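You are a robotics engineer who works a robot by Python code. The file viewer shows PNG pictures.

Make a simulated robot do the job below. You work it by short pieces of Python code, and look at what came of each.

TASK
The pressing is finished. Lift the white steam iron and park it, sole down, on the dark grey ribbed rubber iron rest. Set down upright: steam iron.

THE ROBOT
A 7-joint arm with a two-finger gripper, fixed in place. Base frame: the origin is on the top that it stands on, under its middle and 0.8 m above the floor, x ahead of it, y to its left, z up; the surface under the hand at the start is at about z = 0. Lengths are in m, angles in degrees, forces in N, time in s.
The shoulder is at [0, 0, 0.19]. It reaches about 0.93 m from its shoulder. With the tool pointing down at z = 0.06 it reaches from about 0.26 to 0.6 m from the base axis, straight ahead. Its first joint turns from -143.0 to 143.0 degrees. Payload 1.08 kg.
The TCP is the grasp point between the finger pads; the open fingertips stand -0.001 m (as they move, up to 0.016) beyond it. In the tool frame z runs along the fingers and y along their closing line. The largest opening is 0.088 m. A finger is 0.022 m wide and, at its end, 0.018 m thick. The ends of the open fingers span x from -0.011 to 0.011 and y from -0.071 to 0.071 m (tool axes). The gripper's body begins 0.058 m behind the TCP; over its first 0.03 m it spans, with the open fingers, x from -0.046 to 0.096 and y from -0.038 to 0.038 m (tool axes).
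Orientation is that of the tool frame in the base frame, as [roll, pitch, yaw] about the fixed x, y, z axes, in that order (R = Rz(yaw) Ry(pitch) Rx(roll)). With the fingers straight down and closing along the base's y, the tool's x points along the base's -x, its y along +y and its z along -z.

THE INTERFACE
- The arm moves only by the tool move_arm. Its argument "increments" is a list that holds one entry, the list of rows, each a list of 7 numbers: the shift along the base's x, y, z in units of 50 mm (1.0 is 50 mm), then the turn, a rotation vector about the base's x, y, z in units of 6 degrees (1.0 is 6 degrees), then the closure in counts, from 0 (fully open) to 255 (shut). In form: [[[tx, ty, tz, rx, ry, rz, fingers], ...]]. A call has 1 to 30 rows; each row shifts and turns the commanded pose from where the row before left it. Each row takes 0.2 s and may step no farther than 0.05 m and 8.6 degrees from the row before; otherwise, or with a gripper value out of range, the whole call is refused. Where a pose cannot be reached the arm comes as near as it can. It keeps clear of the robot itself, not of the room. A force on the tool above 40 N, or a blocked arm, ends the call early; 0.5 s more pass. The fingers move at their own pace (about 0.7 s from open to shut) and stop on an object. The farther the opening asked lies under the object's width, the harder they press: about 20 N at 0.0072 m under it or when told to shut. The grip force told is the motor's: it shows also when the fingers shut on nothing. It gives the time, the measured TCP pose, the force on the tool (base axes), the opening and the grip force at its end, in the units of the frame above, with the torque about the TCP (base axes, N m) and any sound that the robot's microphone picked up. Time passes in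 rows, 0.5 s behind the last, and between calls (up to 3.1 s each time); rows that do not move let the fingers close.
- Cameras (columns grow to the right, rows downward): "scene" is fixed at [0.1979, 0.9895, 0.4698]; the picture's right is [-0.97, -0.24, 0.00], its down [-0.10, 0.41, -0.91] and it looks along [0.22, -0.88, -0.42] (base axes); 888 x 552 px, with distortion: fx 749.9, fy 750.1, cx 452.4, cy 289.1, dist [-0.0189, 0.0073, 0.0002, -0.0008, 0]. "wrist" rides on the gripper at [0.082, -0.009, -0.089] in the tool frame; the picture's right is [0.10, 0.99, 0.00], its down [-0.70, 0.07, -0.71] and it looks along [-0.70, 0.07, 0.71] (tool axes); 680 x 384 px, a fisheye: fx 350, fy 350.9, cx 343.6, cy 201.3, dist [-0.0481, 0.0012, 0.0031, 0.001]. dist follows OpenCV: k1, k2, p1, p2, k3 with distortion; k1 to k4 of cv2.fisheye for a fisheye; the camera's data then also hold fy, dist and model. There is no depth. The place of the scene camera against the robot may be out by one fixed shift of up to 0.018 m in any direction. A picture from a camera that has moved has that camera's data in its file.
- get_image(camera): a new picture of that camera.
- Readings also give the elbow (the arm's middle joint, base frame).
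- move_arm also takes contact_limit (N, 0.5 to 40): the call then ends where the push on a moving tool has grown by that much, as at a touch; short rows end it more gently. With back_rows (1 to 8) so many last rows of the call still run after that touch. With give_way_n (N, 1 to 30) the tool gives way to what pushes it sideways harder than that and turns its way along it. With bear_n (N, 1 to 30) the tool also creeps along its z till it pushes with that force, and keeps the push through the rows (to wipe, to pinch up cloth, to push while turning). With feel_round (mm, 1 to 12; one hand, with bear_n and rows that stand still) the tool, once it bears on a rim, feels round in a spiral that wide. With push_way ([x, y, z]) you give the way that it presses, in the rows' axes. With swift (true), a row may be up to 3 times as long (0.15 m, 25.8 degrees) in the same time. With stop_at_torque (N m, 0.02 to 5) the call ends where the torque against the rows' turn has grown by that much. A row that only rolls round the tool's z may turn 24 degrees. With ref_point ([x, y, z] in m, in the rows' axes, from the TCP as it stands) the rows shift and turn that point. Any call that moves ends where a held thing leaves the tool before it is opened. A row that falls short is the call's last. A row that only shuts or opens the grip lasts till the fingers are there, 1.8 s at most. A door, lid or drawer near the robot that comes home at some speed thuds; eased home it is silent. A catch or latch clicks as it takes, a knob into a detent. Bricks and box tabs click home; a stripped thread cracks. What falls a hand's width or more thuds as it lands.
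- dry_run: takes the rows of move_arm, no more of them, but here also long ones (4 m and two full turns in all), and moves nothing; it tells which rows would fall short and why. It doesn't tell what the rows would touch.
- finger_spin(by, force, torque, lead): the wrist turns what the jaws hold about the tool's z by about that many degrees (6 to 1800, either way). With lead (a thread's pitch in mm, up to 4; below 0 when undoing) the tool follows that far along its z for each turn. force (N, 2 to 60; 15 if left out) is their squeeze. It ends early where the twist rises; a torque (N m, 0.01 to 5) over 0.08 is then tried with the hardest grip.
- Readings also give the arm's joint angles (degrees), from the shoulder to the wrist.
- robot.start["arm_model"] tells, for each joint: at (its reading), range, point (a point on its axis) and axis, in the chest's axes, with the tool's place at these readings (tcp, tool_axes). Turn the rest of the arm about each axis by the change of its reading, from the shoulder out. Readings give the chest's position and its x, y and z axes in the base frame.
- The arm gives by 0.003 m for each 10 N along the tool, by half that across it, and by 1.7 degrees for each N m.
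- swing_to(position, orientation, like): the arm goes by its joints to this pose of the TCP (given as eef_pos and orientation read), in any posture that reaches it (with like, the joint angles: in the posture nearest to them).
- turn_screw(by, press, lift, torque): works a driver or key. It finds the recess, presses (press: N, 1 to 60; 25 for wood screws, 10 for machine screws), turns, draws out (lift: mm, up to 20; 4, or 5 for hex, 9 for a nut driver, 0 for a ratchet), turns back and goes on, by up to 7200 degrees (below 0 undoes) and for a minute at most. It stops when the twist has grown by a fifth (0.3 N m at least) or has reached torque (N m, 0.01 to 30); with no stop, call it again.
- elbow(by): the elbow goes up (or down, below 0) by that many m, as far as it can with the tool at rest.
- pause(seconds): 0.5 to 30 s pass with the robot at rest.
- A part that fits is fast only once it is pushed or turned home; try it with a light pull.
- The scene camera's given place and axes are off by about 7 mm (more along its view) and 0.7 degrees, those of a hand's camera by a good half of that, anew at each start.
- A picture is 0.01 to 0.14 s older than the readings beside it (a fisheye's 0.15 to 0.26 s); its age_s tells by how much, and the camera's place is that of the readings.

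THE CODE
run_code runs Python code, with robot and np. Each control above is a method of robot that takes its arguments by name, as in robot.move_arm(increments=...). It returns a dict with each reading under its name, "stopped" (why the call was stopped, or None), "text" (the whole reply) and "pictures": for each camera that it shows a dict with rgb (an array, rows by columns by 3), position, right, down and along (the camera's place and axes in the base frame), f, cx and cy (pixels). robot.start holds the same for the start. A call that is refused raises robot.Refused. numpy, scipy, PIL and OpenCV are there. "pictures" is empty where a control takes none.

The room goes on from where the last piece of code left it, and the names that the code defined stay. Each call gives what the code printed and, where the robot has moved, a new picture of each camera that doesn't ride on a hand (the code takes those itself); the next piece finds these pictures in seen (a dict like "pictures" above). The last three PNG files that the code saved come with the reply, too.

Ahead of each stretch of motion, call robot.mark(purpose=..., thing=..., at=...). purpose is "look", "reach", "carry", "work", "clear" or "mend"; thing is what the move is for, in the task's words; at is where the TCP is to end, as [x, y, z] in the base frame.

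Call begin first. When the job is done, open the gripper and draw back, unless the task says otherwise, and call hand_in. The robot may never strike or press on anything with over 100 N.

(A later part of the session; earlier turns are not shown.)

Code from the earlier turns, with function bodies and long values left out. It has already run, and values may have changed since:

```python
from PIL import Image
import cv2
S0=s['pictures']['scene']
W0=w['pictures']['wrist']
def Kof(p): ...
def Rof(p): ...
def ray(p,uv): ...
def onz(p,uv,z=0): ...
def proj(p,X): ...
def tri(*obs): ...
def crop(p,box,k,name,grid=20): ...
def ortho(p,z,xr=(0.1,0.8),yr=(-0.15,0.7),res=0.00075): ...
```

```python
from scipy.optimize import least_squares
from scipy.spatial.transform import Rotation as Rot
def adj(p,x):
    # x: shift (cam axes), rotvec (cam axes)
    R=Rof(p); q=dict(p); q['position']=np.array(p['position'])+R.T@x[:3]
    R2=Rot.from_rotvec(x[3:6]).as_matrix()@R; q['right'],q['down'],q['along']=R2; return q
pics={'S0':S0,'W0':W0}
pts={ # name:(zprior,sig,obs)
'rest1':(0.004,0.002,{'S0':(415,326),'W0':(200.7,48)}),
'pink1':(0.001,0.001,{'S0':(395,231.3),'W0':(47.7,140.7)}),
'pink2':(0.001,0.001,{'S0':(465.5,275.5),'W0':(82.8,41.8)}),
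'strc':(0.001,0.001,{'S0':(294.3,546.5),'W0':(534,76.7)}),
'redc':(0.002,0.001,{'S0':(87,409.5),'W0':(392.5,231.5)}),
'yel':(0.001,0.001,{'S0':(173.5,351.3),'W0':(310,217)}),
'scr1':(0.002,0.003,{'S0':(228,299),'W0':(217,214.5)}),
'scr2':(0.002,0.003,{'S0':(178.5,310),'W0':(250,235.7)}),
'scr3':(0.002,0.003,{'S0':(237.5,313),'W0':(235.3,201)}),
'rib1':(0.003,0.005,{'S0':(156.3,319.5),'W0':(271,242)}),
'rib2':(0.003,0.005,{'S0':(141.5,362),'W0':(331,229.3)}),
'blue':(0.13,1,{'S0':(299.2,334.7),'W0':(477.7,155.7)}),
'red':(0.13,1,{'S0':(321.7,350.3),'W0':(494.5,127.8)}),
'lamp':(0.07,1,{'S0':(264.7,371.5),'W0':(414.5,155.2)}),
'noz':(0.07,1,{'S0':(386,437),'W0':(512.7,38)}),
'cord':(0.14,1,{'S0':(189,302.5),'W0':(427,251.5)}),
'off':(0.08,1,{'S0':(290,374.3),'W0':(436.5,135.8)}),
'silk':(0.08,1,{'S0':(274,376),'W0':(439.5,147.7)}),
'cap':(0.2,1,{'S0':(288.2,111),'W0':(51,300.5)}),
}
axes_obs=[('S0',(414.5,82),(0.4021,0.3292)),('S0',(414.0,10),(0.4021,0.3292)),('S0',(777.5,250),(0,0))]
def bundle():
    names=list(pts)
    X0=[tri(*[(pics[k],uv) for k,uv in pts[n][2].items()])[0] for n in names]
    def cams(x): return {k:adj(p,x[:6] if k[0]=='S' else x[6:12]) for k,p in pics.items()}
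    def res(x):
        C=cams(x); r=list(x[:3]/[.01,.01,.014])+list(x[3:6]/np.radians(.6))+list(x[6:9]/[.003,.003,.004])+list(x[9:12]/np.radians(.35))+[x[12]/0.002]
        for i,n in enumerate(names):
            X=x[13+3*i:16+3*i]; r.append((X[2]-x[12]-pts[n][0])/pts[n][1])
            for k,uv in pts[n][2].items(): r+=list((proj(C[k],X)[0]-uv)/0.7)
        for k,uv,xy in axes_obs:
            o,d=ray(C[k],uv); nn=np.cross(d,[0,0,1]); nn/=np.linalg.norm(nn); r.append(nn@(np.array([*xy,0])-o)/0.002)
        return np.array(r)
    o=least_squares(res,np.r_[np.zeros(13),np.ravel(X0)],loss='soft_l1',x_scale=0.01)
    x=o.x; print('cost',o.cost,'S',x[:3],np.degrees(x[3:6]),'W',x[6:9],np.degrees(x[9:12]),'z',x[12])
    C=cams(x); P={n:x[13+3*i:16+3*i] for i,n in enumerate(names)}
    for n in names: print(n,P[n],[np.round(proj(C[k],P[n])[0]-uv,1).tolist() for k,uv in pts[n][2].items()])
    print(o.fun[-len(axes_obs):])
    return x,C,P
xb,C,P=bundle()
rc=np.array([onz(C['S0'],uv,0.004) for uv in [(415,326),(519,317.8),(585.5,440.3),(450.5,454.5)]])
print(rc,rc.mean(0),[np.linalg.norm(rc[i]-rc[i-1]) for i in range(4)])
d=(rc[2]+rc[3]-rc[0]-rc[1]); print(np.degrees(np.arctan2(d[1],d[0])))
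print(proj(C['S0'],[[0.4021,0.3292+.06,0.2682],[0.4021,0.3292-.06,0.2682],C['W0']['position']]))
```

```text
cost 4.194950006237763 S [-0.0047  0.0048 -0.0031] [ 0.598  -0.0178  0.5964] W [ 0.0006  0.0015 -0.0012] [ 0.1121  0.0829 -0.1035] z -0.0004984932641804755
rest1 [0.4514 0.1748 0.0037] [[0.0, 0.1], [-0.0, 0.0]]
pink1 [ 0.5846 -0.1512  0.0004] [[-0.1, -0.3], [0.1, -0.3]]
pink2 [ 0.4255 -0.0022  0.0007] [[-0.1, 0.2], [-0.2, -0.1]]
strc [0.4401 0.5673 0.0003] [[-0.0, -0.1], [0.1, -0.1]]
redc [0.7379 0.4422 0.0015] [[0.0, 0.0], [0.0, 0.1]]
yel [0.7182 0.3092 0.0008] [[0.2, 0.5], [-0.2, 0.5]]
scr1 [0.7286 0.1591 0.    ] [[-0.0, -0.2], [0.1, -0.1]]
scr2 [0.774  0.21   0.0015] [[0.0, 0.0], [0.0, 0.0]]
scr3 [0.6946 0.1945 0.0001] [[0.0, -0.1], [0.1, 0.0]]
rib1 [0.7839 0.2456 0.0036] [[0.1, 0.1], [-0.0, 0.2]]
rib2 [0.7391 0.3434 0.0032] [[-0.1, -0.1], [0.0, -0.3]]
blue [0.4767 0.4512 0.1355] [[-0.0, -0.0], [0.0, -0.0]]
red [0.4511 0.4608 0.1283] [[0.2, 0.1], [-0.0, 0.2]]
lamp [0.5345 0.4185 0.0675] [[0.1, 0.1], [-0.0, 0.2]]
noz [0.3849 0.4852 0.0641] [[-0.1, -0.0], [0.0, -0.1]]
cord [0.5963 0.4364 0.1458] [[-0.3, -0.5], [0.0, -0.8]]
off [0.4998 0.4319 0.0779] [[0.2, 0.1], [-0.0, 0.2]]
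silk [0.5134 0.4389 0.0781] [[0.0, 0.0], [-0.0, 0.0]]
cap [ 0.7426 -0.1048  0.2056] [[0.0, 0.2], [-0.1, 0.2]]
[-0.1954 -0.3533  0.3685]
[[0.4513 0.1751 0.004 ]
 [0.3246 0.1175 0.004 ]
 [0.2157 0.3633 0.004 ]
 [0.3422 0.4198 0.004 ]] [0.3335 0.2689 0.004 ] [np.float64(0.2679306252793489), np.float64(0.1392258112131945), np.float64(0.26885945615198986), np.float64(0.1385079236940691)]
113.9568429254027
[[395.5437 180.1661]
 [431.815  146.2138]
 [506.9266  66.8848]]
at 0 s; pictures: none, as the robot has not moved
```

```python
Sc,Wc=C['S0'],C['W0']
hd=np.arctan2(*(P['noz']-P['blue'])[[1,0]]); print(np.degrees(hd))
U=np.array([np.cos(hd),np.sin(hd),0]); V=np.array([-U[1],U[0],0]); Z=np.array([0,0,1.]); O=P['blue']*[1,1,0]
def loc(X): return np.array([(X-O)@U,(X-O)@V,X[2]])
def wor(u,v,z): return O+u*U+v*V+z*Z
for n in ['blue','red','lamp','noz','cord','off','silk']: print(n,loc(P[n]))
def planeview(p,org,a,b,ar,br,res=0.00025):
    As=np.arange(ar[0],ar[1],res); Bs=np.arange(br[1],br[0],-res)
    Bg,Ag=np.meshgrid(Bs,As,indexing='ij'); Q=(org+Ag[...,None]*a+Bg[...,None]*b).reshape(-1,3)
    u=proj(p,Q).reshape(len(Bs),len(As),2).astype(np.float32)
    im=cv2.remap(p['rgb'],u[...,0],u[...,1],cv2.INTER_CUBIC)
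    for A in np.arange(np.ceil(ar[0]/.02),ar[1]/.02)*.02:
        X=int((A-ar[0])/res); cv2.putText(im,'%d'%round(A*1000),(X-12,14),0,.45,(0,170,0),1)
        for B in np.arange(np.ceil(br[0]/.02),br[1]/.02)*.02:
            Y=int((br[1]-B)/res); cv2.circle(im,(X,Y),2,(0,220,0),-1); cv2.putText(im,'%d'%round(B*1000),(2,Y+4),0,.45,(0,170,0),1)
    return im
Image.fromarray(planeview(Sc,O,U,Z,(-.17,.17),(-.03,.18))).save('a.png')
Image.fromarray(planeview(Wc,O+Z*.125,U,V,(-.17,.17),(-.08,.12))).save('b.png')
print('sole near edge',[loc(onz(Sc,uv,0.001)).round(3).tolist() for uv in [(215,457),(240,474),(280,492.5),(320,503),(360,510),(400,512),(412,511)]])
print('sole far edge',[loc(onz(Wc,uv,0.002)).round(3).tolist() for uv in [(374.5,113),(385,93),(400,70),(420,46),(440,27),(460,13),(480,2)]])
print('grey inlay ends',loc(tri((Sc,(229,317.5)),(Wc,(418,214)))[0]),loc(tri((Sc,(292,335)),(Wc,(469,163)))[0]))
for z in (0.025,0.03,0.035,0.04): print(z,loc(onz(Sc,(179.5,400.5),z)),loc(onz(Wc,(359,167),z)))
```

```text
159.68708971481712
blue [0.     0.     0.1355]
red [ 0.0273 -0.0001  0.1283]
lamp [-0.0655  0.0106  0.0675]
noz [0.0979 0.     0.0641]
cord [-0.1173 -0.0276  0.1458]
off [-0.0284  0.0101  0.0779]
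silk [-0.0387 -0.0012  0.0781]
sole near edge [[-0.073, -0.056, 0.001], [-0.033, -0.06, 0.001], [0.016, -0.056, 0.001], [0.056, -0.045, 0.001], [0.092, -0.032, 0.001], [0.122, -0.013, 0.001], [0.13, -0.006, 0.001]]
sole far edge [[-0.072, 0.051, 0.002], [-0.042, 0.053, 0.002], [-0.009, 0.053, 0.002], [0.028, 0.049, 0.002], [0.058, 0.042, 0.002], [0.084, 0.032, 0.002], [0.108, 0.021, 0.002]]
grey inlay ends [-0.093  -0.0021  0.1251] [-0.0107  0.0002  0.1323]
0.025 [-0.15   -0.0345  0.025 ] [-0.137   0.0384  0.025 ]
0.03 [-0.1432 -0.0388  0.03  ] [-0.1335  0.0405  0.03  ]
0.035 [-0.1365 -0.0431  0.035 ] [-0.1299  0.0426  0.035 ]
0.04 [-0.1297 -0.0474  0.04  ] [-0.1263  0.0446  0.04  ]
at 0 s; pictures: a.png, b.png
```

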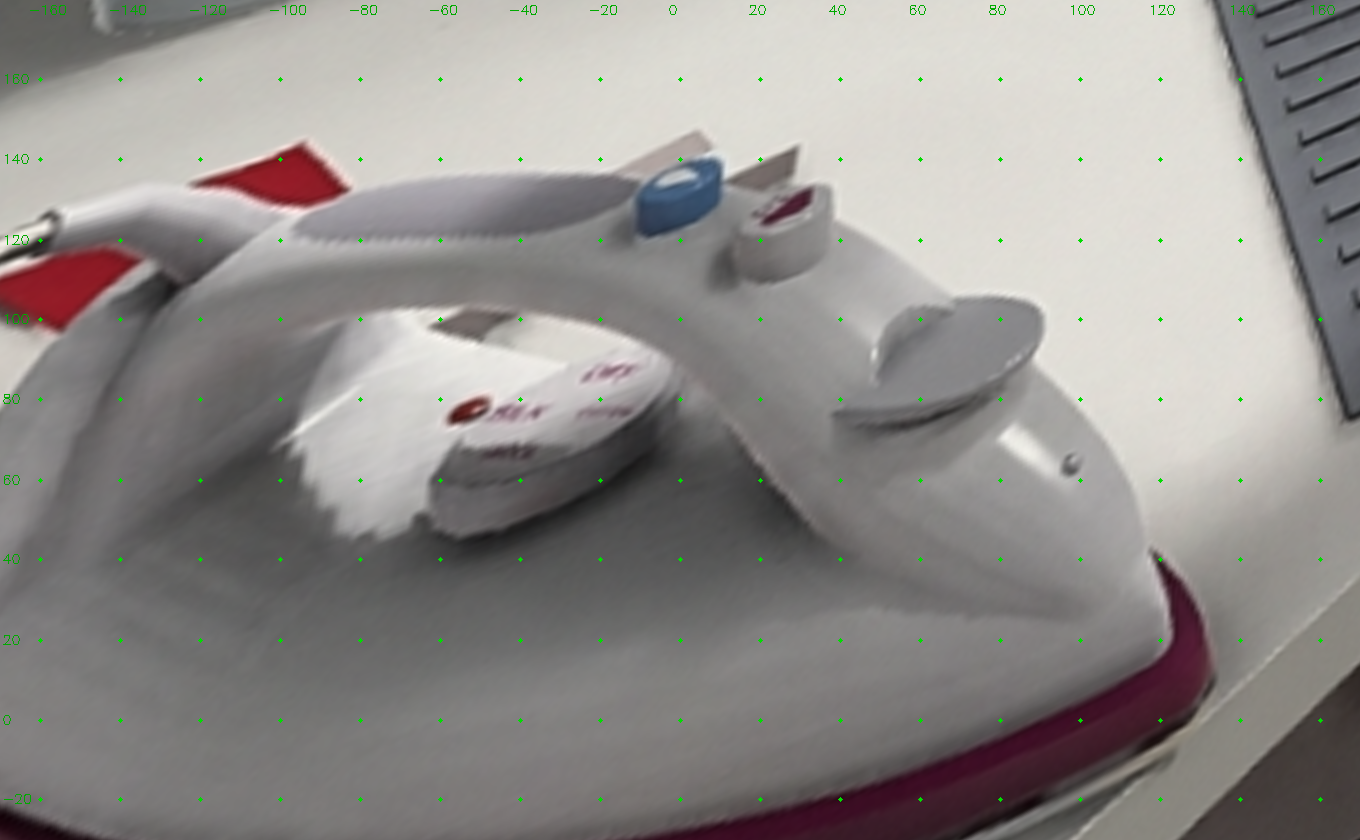

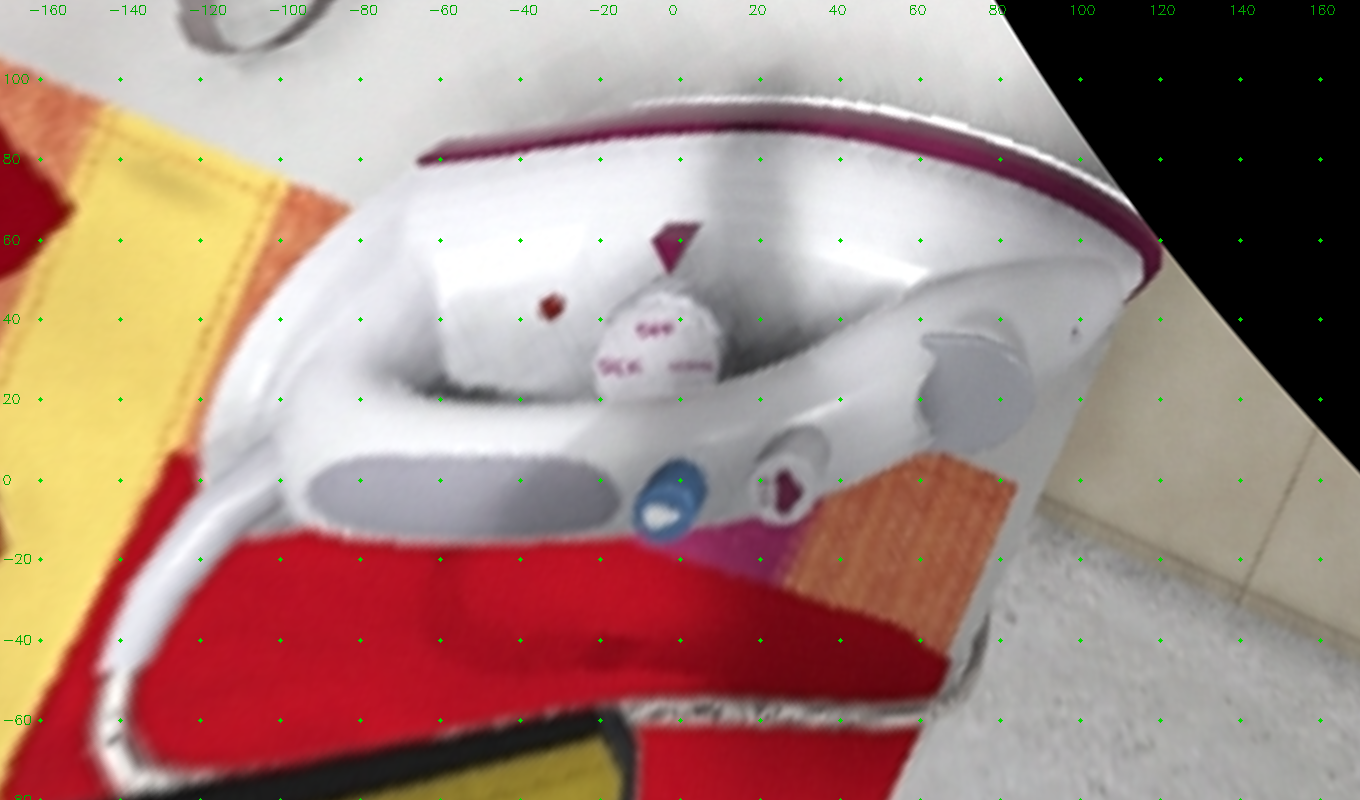

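```python
def Rtool(r): return Rot.from_euler('xyz',r['orientation'],degrees=True)
def Rdown(yaw): return Rot.from_euler('xyz',[180,0,yaw],degrees=True)
def row(p0,R0,p1,R1,g): return [*((np.array(p1)-p0)/.05),*(np.degrees((R1*R0.inv()).as_rotvec())/6),g]
def rows_of(poses,g):
    return [[float(v) for v in row(np.array(a[0]),a[1],b[0],b[1],g if np.isscalar(g) else g[i])] for i,(a,b) in enumerate(zip(poses[:-1],poses[1:]))]
p0=np.array(robot.start['eef_pos']); R0=Rtool(robot.start)
ug=-0.018
G=wor(ug,-0.001,0.113); RG=Rdown(np.degrees(hd))
h2=np.radians(114); U2=np.array([np.cos(h2),np.sin(h2),0]); RC=rc.mean(0)*[1,1,0]
D=RC+U2*(ug-0.012)+Z*0.12; RD=Rdown(114)
print(G,D)
r=robot.dry_run(increments=[rows_of([(p0,R0),(G+Z*.08,RG),(G,RG),(G+Z*.06,RG),(D+Z*.05,RD),(D,RD),(D+Z*.12,RD)],0)])
print(r['text'])
```

```text
[0.494  0.4459 0.113 ] [0.3457 0.2415 0.12  ]
would fall short: row 1, 2, 3, 4 (row 1: joint 6 at its end (1 is at the shoulder); short by 0.083 m and 10.0 degrees; another posture of the arm reaches the last pose)
at 0 s; pictures: scene
```

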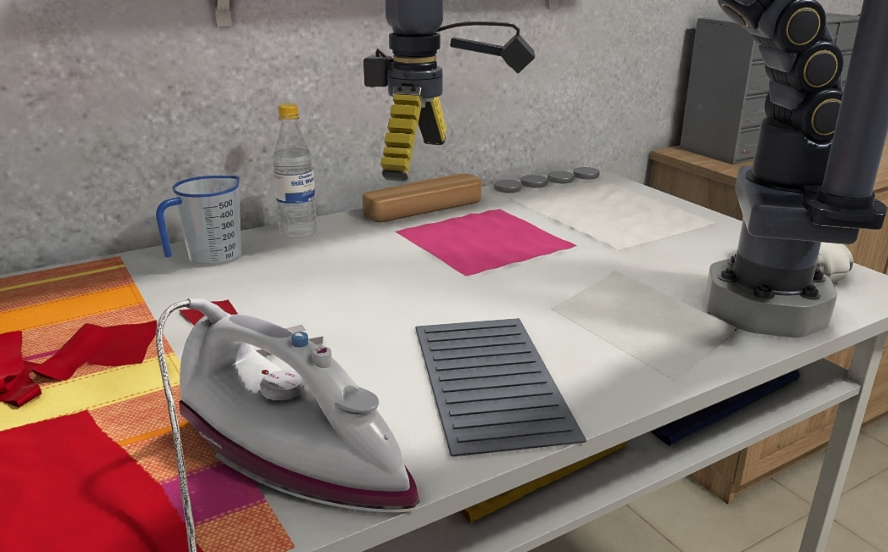

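```python
def Rlean(roll,pitch):
    # roll>0: fingers point toward -V (outward); pitch>0: fingers point toward -U (heel)
    return Rot.from_rotvec(V*np.radians(pitch))*Rot.from_rotvec(-U*np.radians(roll))*RG
print(Rlean(10,0).as_matrix()[:,2],Rlean(0,10).as_matrix()[:,2])
for roll,pitch in [(0,0),(0,10),(0,20),(0,30),(0,40),(5,15),(10,0),(10,10),(10,20),(15,10),(15,20),(20,0),(20,10),(25,10),(30,10)]:
    R=Rlean(roll,pitch); zt=R.as_matrix()[:,2]
    a=robot.dry_run(increments=[rows_of([(p0,R0),(G,R)],0)])['text']
    b=robot.dry_run(increments=[rows_of([(p0,R0),(G-zt*.05,R)],0)])['text']
    print(roll,pitch,'\n  G:',a,'\n  pre:',b)
```

```text
[ 0.0603  0.1628 -0.9848] [ 0.1628 -0.0603 -0.9848]
0 0 
  G: would fall short: row 1 (row 1: joint 6 at its end (1 is at the shoulder); short by 0.091 m and 9.0 degrees; no clear posture reaches the last pose from here; it does with the tool turned by [28.0, -10.0, 0.0] degrees about the base axes) 
  pre: would fall short: row 1 (row 1: joint 6 at its end (1 is at the shoulder); short by 0.085 m and 9.0 degrees; no clear posture reaches the last pose from here; it does with the tool turned by [28.0, -10.0, 0.0] degrees about the base axes)
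0 10 
  G: would fall short: row 1 (row 1: the arm can't take that pose from this posture; short by 0.072 m and 8.0 degrees; no clear posture reaches the last pose from here; it does with the tool turned by [14.0, -5.0, 3.0] degrees about the base axes) 
  pre: would fall short: row 1 (row 1: the arm can't take that pose from this posture; short by 0.062 m and 8.0 degrees; no clear posture reaches the last pose from here; it does with the tool turned by [14.0, -5.0, 3.0] degrees about the base axes)
0 20 
  G: would fall short: row 1 (row 1: the arm can't take that pose from this posture; short by 0.048 m and 7.0 degrees; no clear posture reaches the last pose from here; it does with the tool turned by [13.0, -5.0, 5.0] degrees about the base axes) 
  pre: would fall short: row 1 (row 1: the arm can't take that pose from this posture; short by 0.036 m and 5.0 degrees; no clear posture reaches the last pose from here; it does with the tool turned by [13.0, -5.0, 5.0] degrees about the base axes)
0 30 
  G: would fall short: row 1 (row 1: the arm can't take that pose from this posture; short by 0.032 m and 5.0 degrees; no clear posture reaches the last pose from here; it does with the tool turned by [12.0, 7.0, 5.0] degrees about the base axes) 
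  pre: would fall short: row 1 (row 1: the arm can't take that pose from this posture; short by 0.019 m and 3.0 degrees; no clear posture reaches the last pose from here; it does with the tool turned by [12.0, 7.0, 5.0] degrees about the base axes)
0 40 
  G: would fall short: row 1 (row 1: the arm can't take that pose from this posture; short by 0.017 m and 4.0 degrees; no clear posture reaches the last pose from here; it does with the tool turned by [11.0, 7.0, 7.0] degrees about the base axes) 
  pre: would fall short: row 1 (row 1: the arm can't take that pose from this posture; short by 0.003 m and 1.0 degrees; another posture of the arm reaches the last pose)
5 15 
  G: would fall short: row 1 (row 1: the arm can't take that pose from this posture; short by 0.038 m and 4.0 degrees; no clear posture reaches the last pose from here; it does with the tool turned by [14.0, -5.0, 4.0] degrees about the base axes) 
  pre: would fall short: row 1 (row 1: the arm can't take that pose from this posture; short by 0.02 m and 3.0 degrees; no clear posture reaches the last pose from here; it does with the tool turned by [13.0, 6.0, 4.0] degrees about the base axes)
10 0 
  G: would fall short: row 1 (row 1: the arm can't take that pose from this posture; short by 0.054 m and 6.0 degrees; no clear posture reaches the last pose from here; it does with the tool turned by [14.0, -5.0, 0.0] degrees about the base axes) 
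  pre: would fall short: row 1 (row 1: the arm can't take that pose from this posture; short by 0.039 m and 5.0 degrees; no clear posture reaches the last pose from here; it does with the tool turned by [14.0, -5.0, 0.0] degrees about the base axes)
10 10 
  G: would fall short: row 1 (row 1: the arm can't take that pose from this posture; short by 0.024 m and 2.0 degrees; no clear posture reaches the last pose from here; it does with the tool turned by [13.0, 6.0, 4.0] degrees about the base axes) 
  pre: every row is in reach
10 20 
  G: every row is in reach 
  pre: every row is in reach
15 10 
  G: every row is in reach 
  pre: every row is in reach
15 20 
  G: every row is in reach 
  pre: every row is in reach
20 0 
  G: every row is in reach 
  pre: every row is in reach
20 10 
  G: every row is in reach 
  pre: every row is in reach
25 10 
  G: every row is in reach 
  pre: every row is in reach
30 10 
  G: every row is in reach 
  pre: every row is in reach
at 0 s; pictures: scene
```

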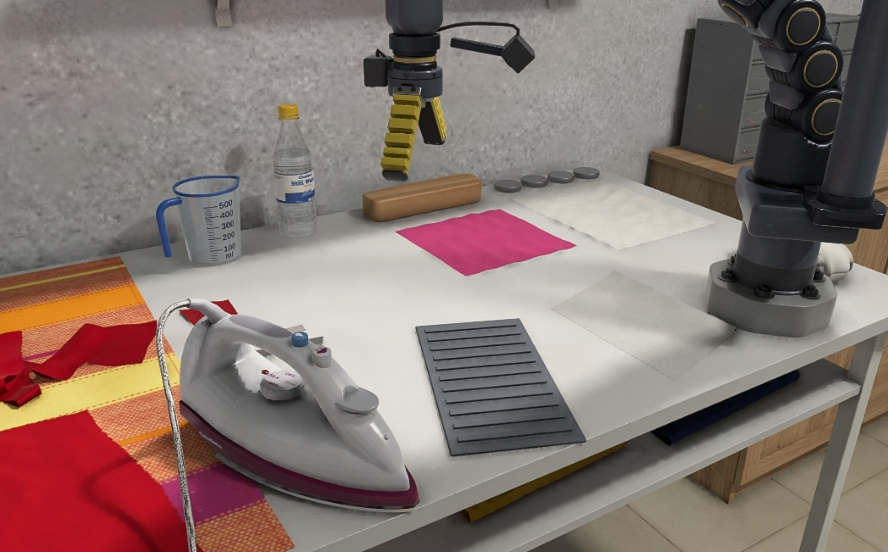

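```python
ug=-0.022; Hc=wor(ug,-0.001,0.117)
Rz=Rot.from_rotvec(Z*(h2-hd))
for roll,pitch in [(10,20),(10,25),(12,20),(12,24),(14,16),(14,20),(16,14),(16,18),(18,12)]:
    R=Rlean(roll,pitch); zt=R.as_matrix()[:,2]; G=Hc+zt*.004
    D=RC+Rz.apply(G-wor(0.012,0,0))+Z*.007; R2=Rz*R
    a=robot.dry_run(increments=[rows_of([(p0,R0),(G-zt*.06,R),(G,R),(G+Z*.015,R),(G+Z*.03,R),(G+Z*.06+(D-G)*.15,R),(D+Z*.05,R2),(D,R2),(D-R2.as_matrix()[:,2]*.1,R2)],0)])['text']
    print(roll,pitch,a)
```

```text
10 20 every row is in reach
10 25 every row is in reach
12 20 every row is in reach
12 24 every row is in reach
14 16 every row is in reach
14 20 every row is in reach
16 14 every row is in reach
16 18 every row is in reach
18 12 every row is in reach
at 0 s; pictures: scene
```

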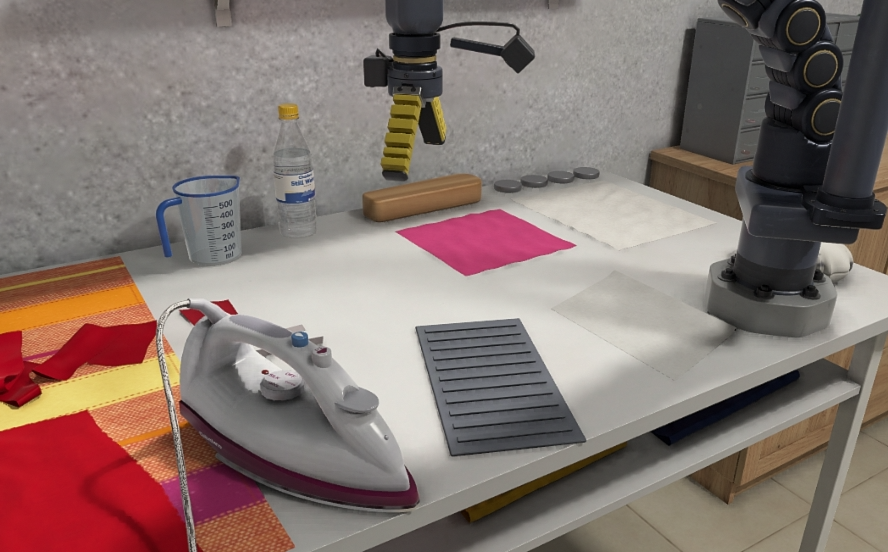

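```python
from scipy.spatial.transform import Slerp
ax=Rot.from_rotvec(V*np.radians(8)).apply(U)
RG2=Rot.from_rotvec(-ax*np.radians(12))*Rot.from_rotvec(V*np.radians(21))*RG
zt=RG2.as_matrix()[:,2]; G=Hc+zt*.004; PRE=G-zt*.06
print(RG2.as_matrix(),G,PRE)
def ease(n): t=np.linspace(0,1,n+1); return (1-np.cos(np.pi*t))/2
def bez(cp,t):
    cp=[np.array(c,float) for c in cp]
    while len(cp)>1: cp=[a*(1-t)+b*t for a,b in zip(cp[:-1],cp[1:])]
    return cp[0]
def slerp(Ra,Rb,t): return Rot.from_rotvec((Rb*Ra.inv()).as_rotvec()*t)*Ra
path=[(bez([p0,PRE-zt*.05,PRE],t),slerp(R0,RG2,t)) for t in ease(12)]
rows=rows_of(path,0)
chk=robot.dry_run(increments=[rows+rows_of([(PRE,RG2),(G,RG2),(G+Z*.03,RG2)],0)])['text']; print(chk)
if chk.startswith('every'):
    robot.mark(purpose='reach',thing='white steam iron',at=G.tolist())
    r=robot.move_arm(increments=[rows]); print(r['text']); cmd=(PRE,RG2); r1=r
    W1=robot.get_image(camera='wrist')['pictures']['wrist']; S1=robot.get_image(camera='scene')['pictures']['scene']
    crop(W1,(0,0,680,384),2,'a.png',40); crop(W1,(220,0,500,260),4,'b.png')
    W1c=adj(W1,xb[6:12])
    for n in ['blue','red','lamp','noz','cord','off','silk']: print(n,proj(W1c,P[n]))
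```

```text
[[-0.8599  0.3124  0.4036]
 [ 0.3682  0.9274  0.0666]
 [-0.3535  0.2059 -0.9125]] [0.4993 0.4448 0.1134] [0.4751 0.4408 0.1681]
every row is in reach
time: 2.8
eef_pos: [0.4766, 0.4411, 0.1692]
orientation: [167.4, 20.9, 157.0]
ft_force: [0.5, 0.0, -0.6]
ft_torque: [0.01, 0.0, 0.03]
gripper_width: 0.088
grip_force: 0.0
joint angles: [-28.6, 26.3, -13.6, 3.3, -13.4, 23.4, 79.4]
elbow: [0.2758, 0.2849, 0.4002]
joints allow a turn about the tool's z of: [110.0, -250.0]
chest position: [0.0011, 0.0001, 0.2753]
chest axes: [[1.0, 0.0, 0.0], [0.0, 1.0, 0.0], [0.0, 0.0, 1.0]]
blue [[353.7298 104.5212]]
red [[361.5995  41.9892]]
lamp [[303.7264  88.576 ]]
noz [[ 354.6233 -165.5062]]
cord [[369.5115 222.2219]]
off [[309.0764  58.8449]]
silk [[327.4779  70.6922]]
at 3 s; pictures: scene, a.png, b.png
```

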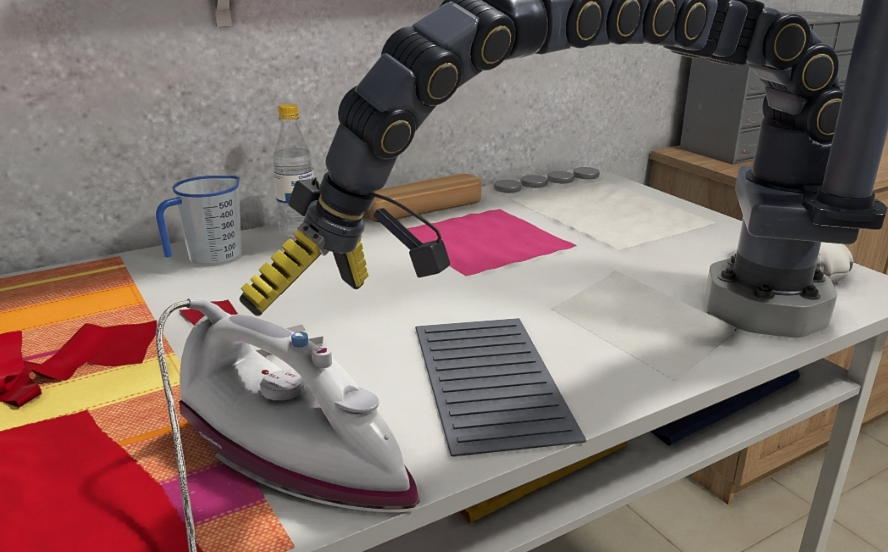

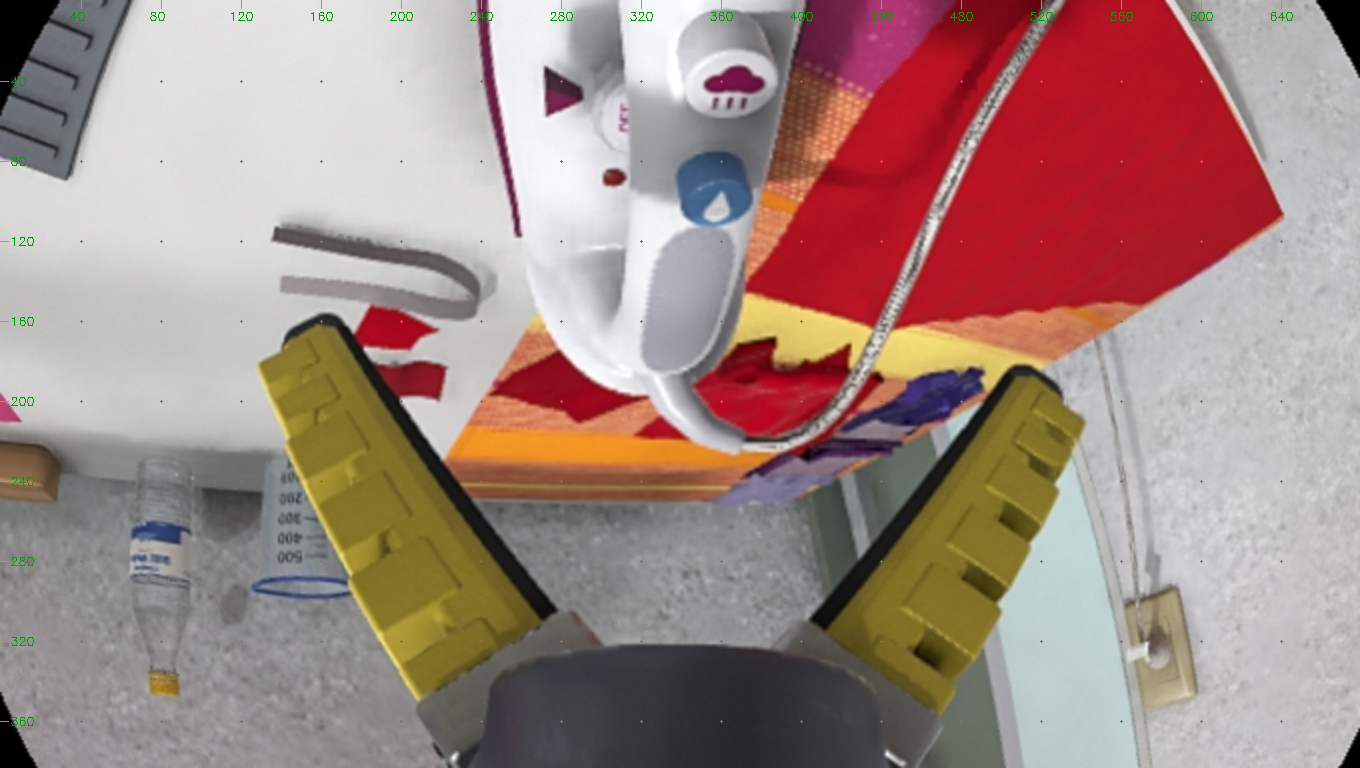

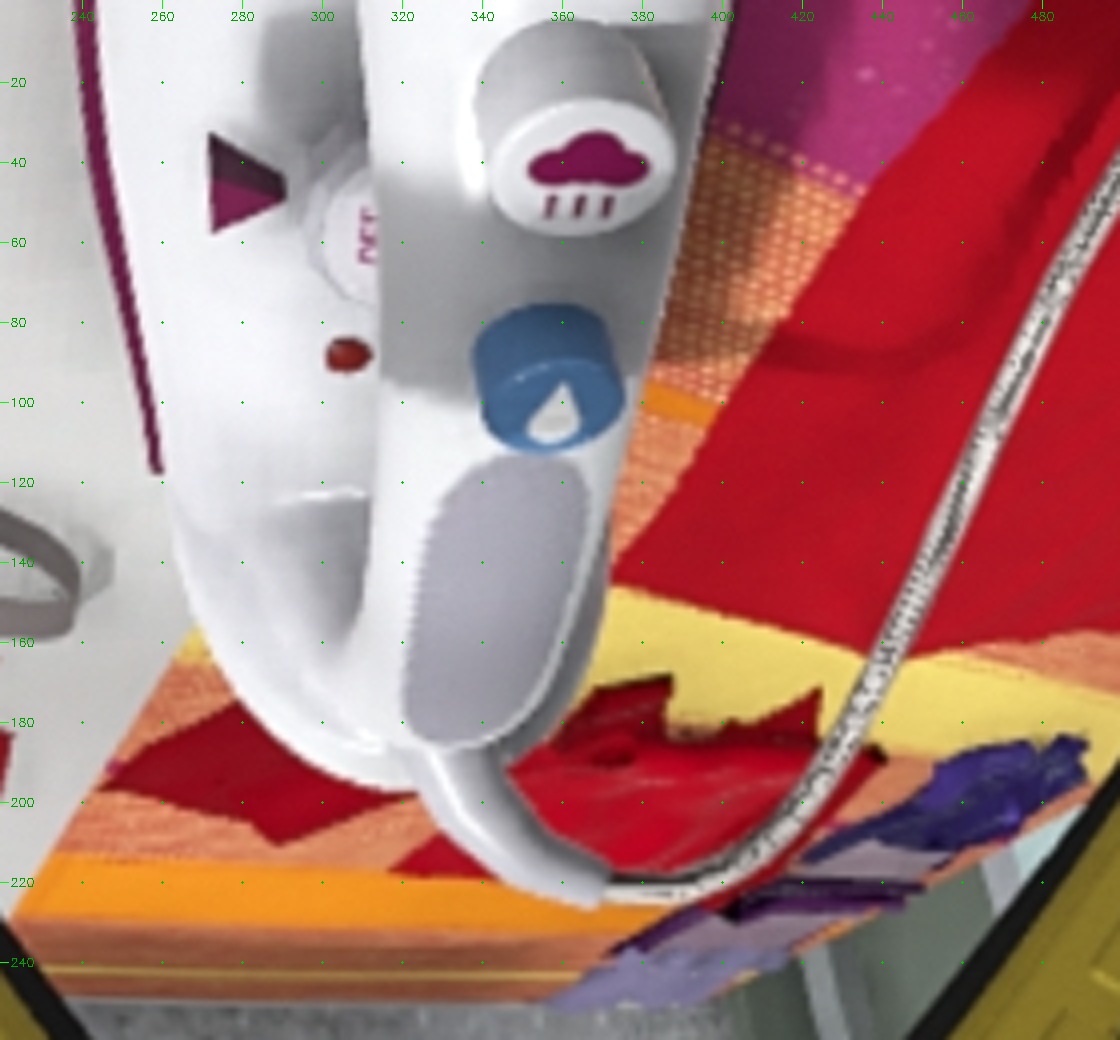

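```python
pics['W1']=W1
for n,uv in {'blue':(358,104.5),'red':(366.8,40.3),'lamp':(306.5,88.2),'cord':(370.5,222),'off':(312,58),'rest1':(33.5,88.5),'cap':(81.5,341.5),'pink1':(10,209.5),'rib1':(243.5,196.5),'scr2':(221,199)}.items(): pts[n][2]['W1']=uv
xb,C,P=bundle()
rc=np.array([onz(C['S0'],uv,0.004+xb[12]) for uv in [(415,326),(519,317.8),(585.5,440.3),(450.5,454.5)]])
d=(rc[2]+rc[3]-rc[0]-rc[1]); print(rc,rc.mean(0),np.degrees(np.arctan2(d[1],d[0])))
for n in ['blue','red','lamp','noz','cord','off','silk']: print(n,loc(P[n]))
print([loc(onz(C['W1'],uv,0.117)) for uv in [(314,95),(380.5,100),(313,115),(374.5,120),(312,135),(369,140)]])
```

```text
cost 11.164696437411001 S [-0.0031  0.0039 -0.0063] [0.6136 0.1236 0.5435] W [-0.0008  0.0035 -0.0024] [ 0.047  -0.1248  0.0337] z -0.00037033211207330015
rest1 [0.4533 0.1733 0.0024] [[-0.3, 0.6], [0.3, -0.1], [-0.8, 0.6]]
pink1 [ 0.5866 -0.1525  0.0004] [[0.0, -0.2], [0.1, -1.0], [0.4, 0.6]]
pink2 [ 0.4274 -0.0044  0.0006] [[-0.3, -0.1], [-0.1, -0.3]]
strc [0.4404 0.5683 0.0004] [[0.1, -0.0], [0.1, 0.2]]
redc [0.7399 0.4433 0.0019] [[0.1, 0.3], [-0.1, 0.2]]
yel [0.7203 0.3097 0.001 ] [[0.2, 0.8], [-0.2, 0.5]]
scr1 [0.7309 0.1592 0.0006] [[-0.0, -0.2], [0.1, -0.1]]
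scr2 [0.7761 0.2111 0.0028] [[-0.2, -0.1], [0.3, 0.4], [-0.7, -0.7]]
scr3 [0.6968 0.1946 0.0005] [[0.0, -0.1], [0.1, 0.0]]
rib1 [0.7862 0.2461 0.0046] [[0.1, -0.0], [-0.2, 0.4], [0.2, -0.4]]
rib2 [0.7411 0.3442 0.0038] [[-0.1, -0.0], [-0.0, -0.1]]
blue [0.4776 0.4516 0.1367] [[-0.3, -0.5], [0.1, 0.2], [-0.1, -0.3]]
red [0.4517 0.4614 0.1288] [[0.1, 0.4], [0.2, -0.1], [-0.1, 0.2]]
lamp [0.5357 0.4189 0.0681] [[0.0, 0.0], [0.0, 0.3], [-0.1, -0.1]]
noz [0.3852 0.4856 0.0643] [[-0.0, -0.0], [0.0, -0.0]]
cord [0.5976 0.4365 0.1471] [[-0.1, -1.0], [-0.3, -0.7], [0.3, -0.2]]
off [0.5008 0.4322 0.0783] [[0.2, 0.1], [-0.1, 0.1], [0.1, 0.1]]
silk [0.5144 0.4393 0.0786] [[0.0, 0.0], [-0.0, 0.0]]
cap [ 0.7432 -0.1031  0.2076] [[0.3, 0.1], [-0.3, 0.0], [1.0, -0.0]]
[-0.1677 -0.3851  0.3255]
[[0.4528 0.1739 0.0036]
 [0.3254 0.1162 0.0036]
 [0.2156 0.363  0.0036]
 [0.3426 0.4196 0.0036]] [0.3341 0.2682 0.0036] 114.06093767907954
blue [-0.0007 -0.0007  0.1367]
red [ 0.0271 -0.0009  0.1288]
lamp [-0.0665  0.0098  0.0681]
noz [ 0.0978 -0.0005  0.0643]
cord [-0.1184 -0.0281  0.1471]
off [-0.0292  0.0095  0.0783]
silk [-0.0395 -0.0019  0.0786]
[array([-0.0167,  0.0138,  0.117 ]), array([-0.0227, -0.0198,  0.117 ]), array([-0.0323,  0.0133,  0.117 ]), array([-0.0398, -0.0203,  0.117 ]), array([-0.0503,  0.0128,  0.117 ]), array([-0.0597, -0.0211,  0.117 ])]
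at 3 s; pictures: none, as the robot has not moved
```

```python
G=wor(-0.023,-0.0012,0.1175)+zt*.004
path=[(PRE+(G-PRE)*t,RG2) for t in ease(7)]
rows=rows_of(path,0)+[[0,0,0,0,0,0,255],[0,0,0,0,0,0,255],[0,0,0,0,0,0,255]]
robot.mark(purpose='reach',thing='white steam iron',at=G.tolist())
r=robot.move_arm(increments=[rows]); print(r['text']); cmd=(G,RG2); r2=r
W2=robot.get_image(camera='wrist')['pictures']['wrist']; S2=robot.get_image(camera='scene')['pictures']['scene']
crop(W2,(0,0,680,384),2,'a.png',40); crop(S2,(140,240,440,530),4,'b.png')
W2c=adj(W2,xb[6:12])
for n in ['blue','red','lamp','noz','cord','off','silk']: print(n,proj(W2c,P[n]))
```

```text
time: 5.9
eef_pos: [0.4999, 0.4436, 0.116]
orientation: [167.2, 20.6, 157.0]
ft_force: [-0.5, 2.1, 0.0]
mean force: [0.37, 2.08, 0.05]
ft_torque: [-0.05, 0.0, 0.0]
gripper_width: 0.0277
grip_force: 18.5
joint angles: [-30.8, 31.4, -11.0, -1.3, -18.4, 24.7, 75.6]
elbow: [0.2926, 0.2853, 0.3357]
joints allow a turn about the tool's z of: [100.0, -240.0]
chest position: [0.0011, 0.0001, 0.2753]
chest axes: [[1.0, 0.0, 0.0], [0.0, 1.0, 0.0], [0.0, 0.0, 1.0]]
blue [[368.4339 203.6277]]
red [[386.5654 117.9179]]
lamp [[298.2897 135.0567]]
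noz [[ 370.8305 -219.6501]]
cord [[377.7487 292.6963]]
off [[303.2721 104.7251]]
silk [[328.1257 118.1389]]
at 6 s; pictures: scene, a.png, b.png
```

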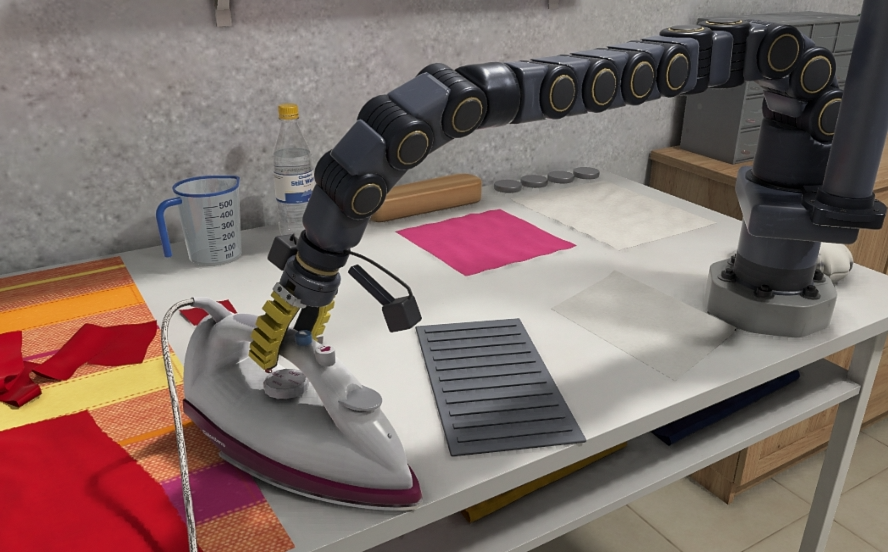

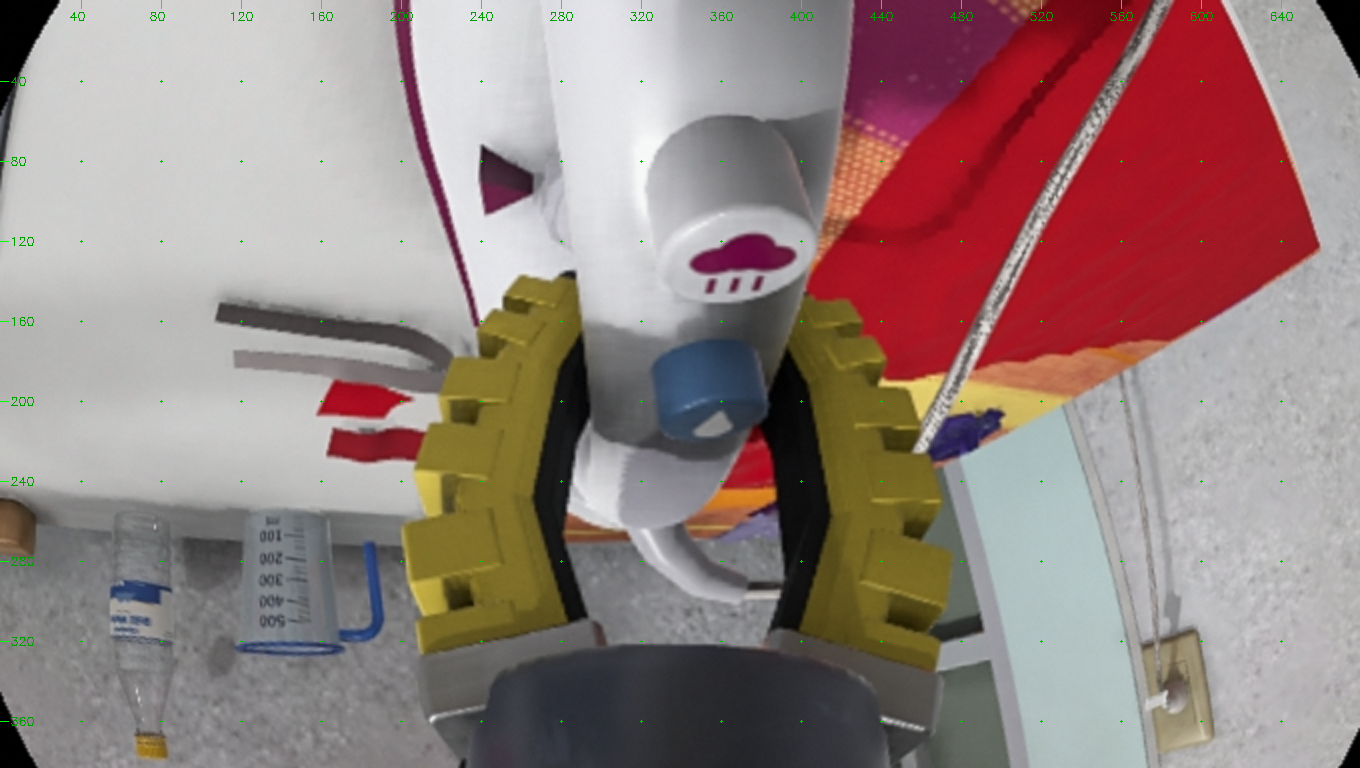

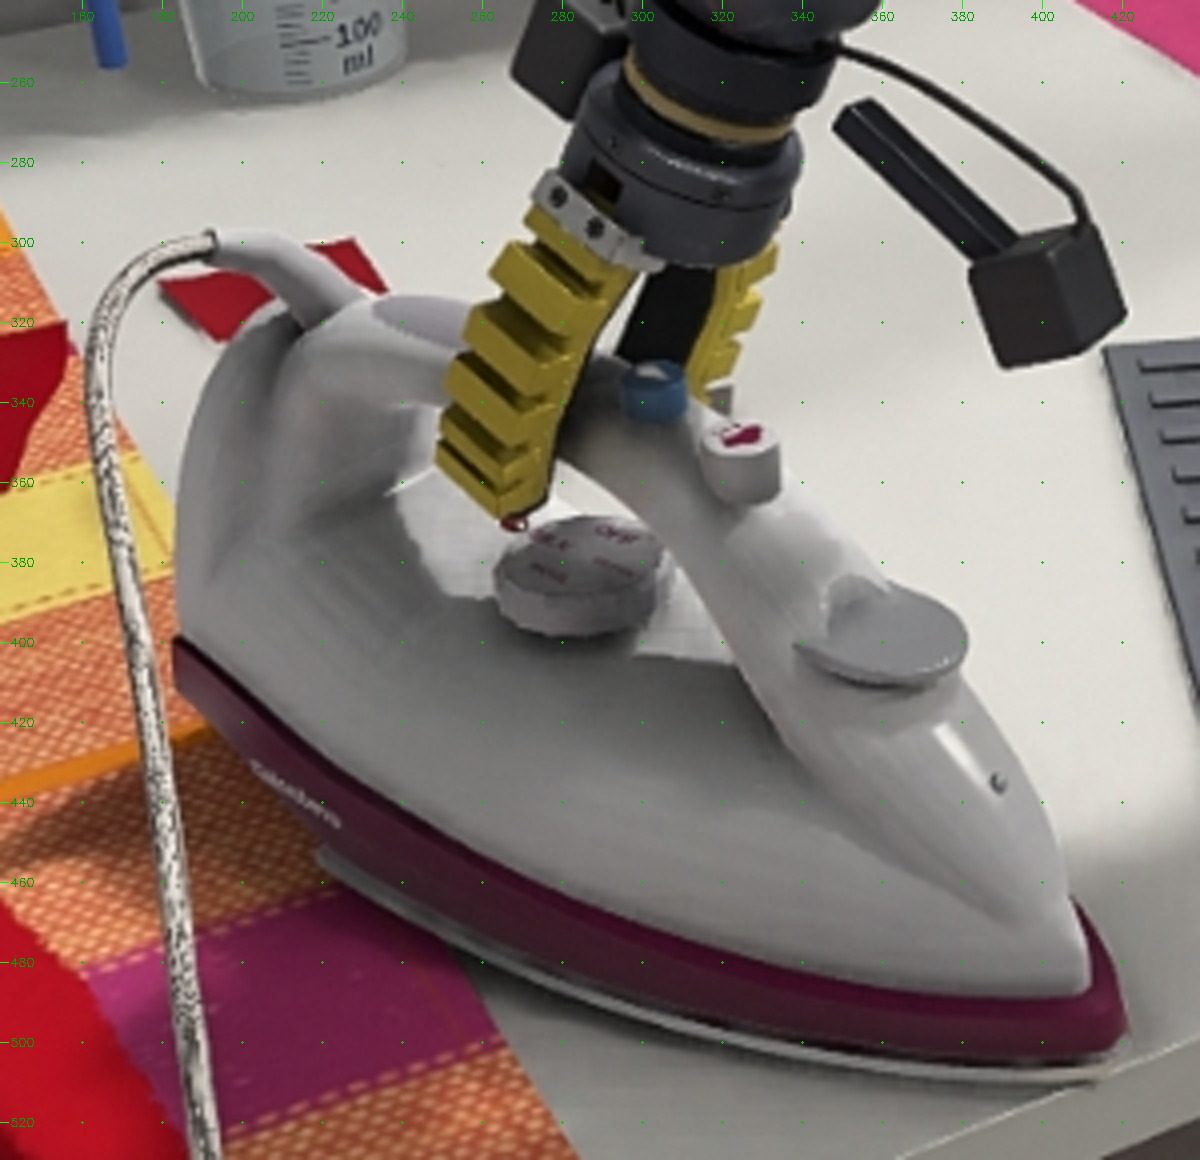

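```python
RC=rc.mean(0)*[1,1,0]
D=RC+Rz.apply(G-wor(0.012,0.002,0))+Z*.007; RD2=Rz*RG2
L=G+Z*.035+np.array([-.003,-.004,0])
path=[(bez([G,G+Z*.02,L],t),RG2) for t in ease(7)]
rows=rows_of(path,255)+[[0,0,0,0,0,0,255]]*2
chk=robot.dry_run(increments=[rows])['text']; print(chk)
if chk.startswith('every'):
    robot.mark(purpose='carry',thing='white steam iron',at=D.tolist())
    r=robot.move_arm(increments=[rows]); print(r['text']); cmd=(L,RG2); r3=r
    W3=robot.get_image(camera='wrist')['pictures']['wrist']; S3=robot.get_image(camera='scene')['pictures']['scene']
    crop(W3,(0,0,680,384),2,'a.png',40); crop(S3,(140,240,440,530),4,'b.png')
```

```text
every row is in reach
time: 7.8
eef_pos: [0.4963, 0.4404, 0.1502]
orientation: [167.4, 20.8, 157.1]
ft_force: [-0.5, 0.4, -11.0]
mean force: [-0.33, 0.44, -9.75]
ft_torque: [-0.03, -0.05, 0.06]
gripper_width: 0.0254
grip_force: 19.8
joint angles: [-29.5, 29.5, -11.8, -0.4, -16.4, 25.2, 75.5]
elbow: [0.2896, 0.2824, 0.3642]
joints allow a turn about the tool's z of: [110.0, -240.0]
chest position: [0.0011, 0.0001, 0.2753]
chest axes: [[1.0, 0.0, -0.0002], [0.0, 1.0, -0.0001], [0.0002, 0.0001, 1.0]]
at 8 s; pictures: scene, a.png, b.png
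```

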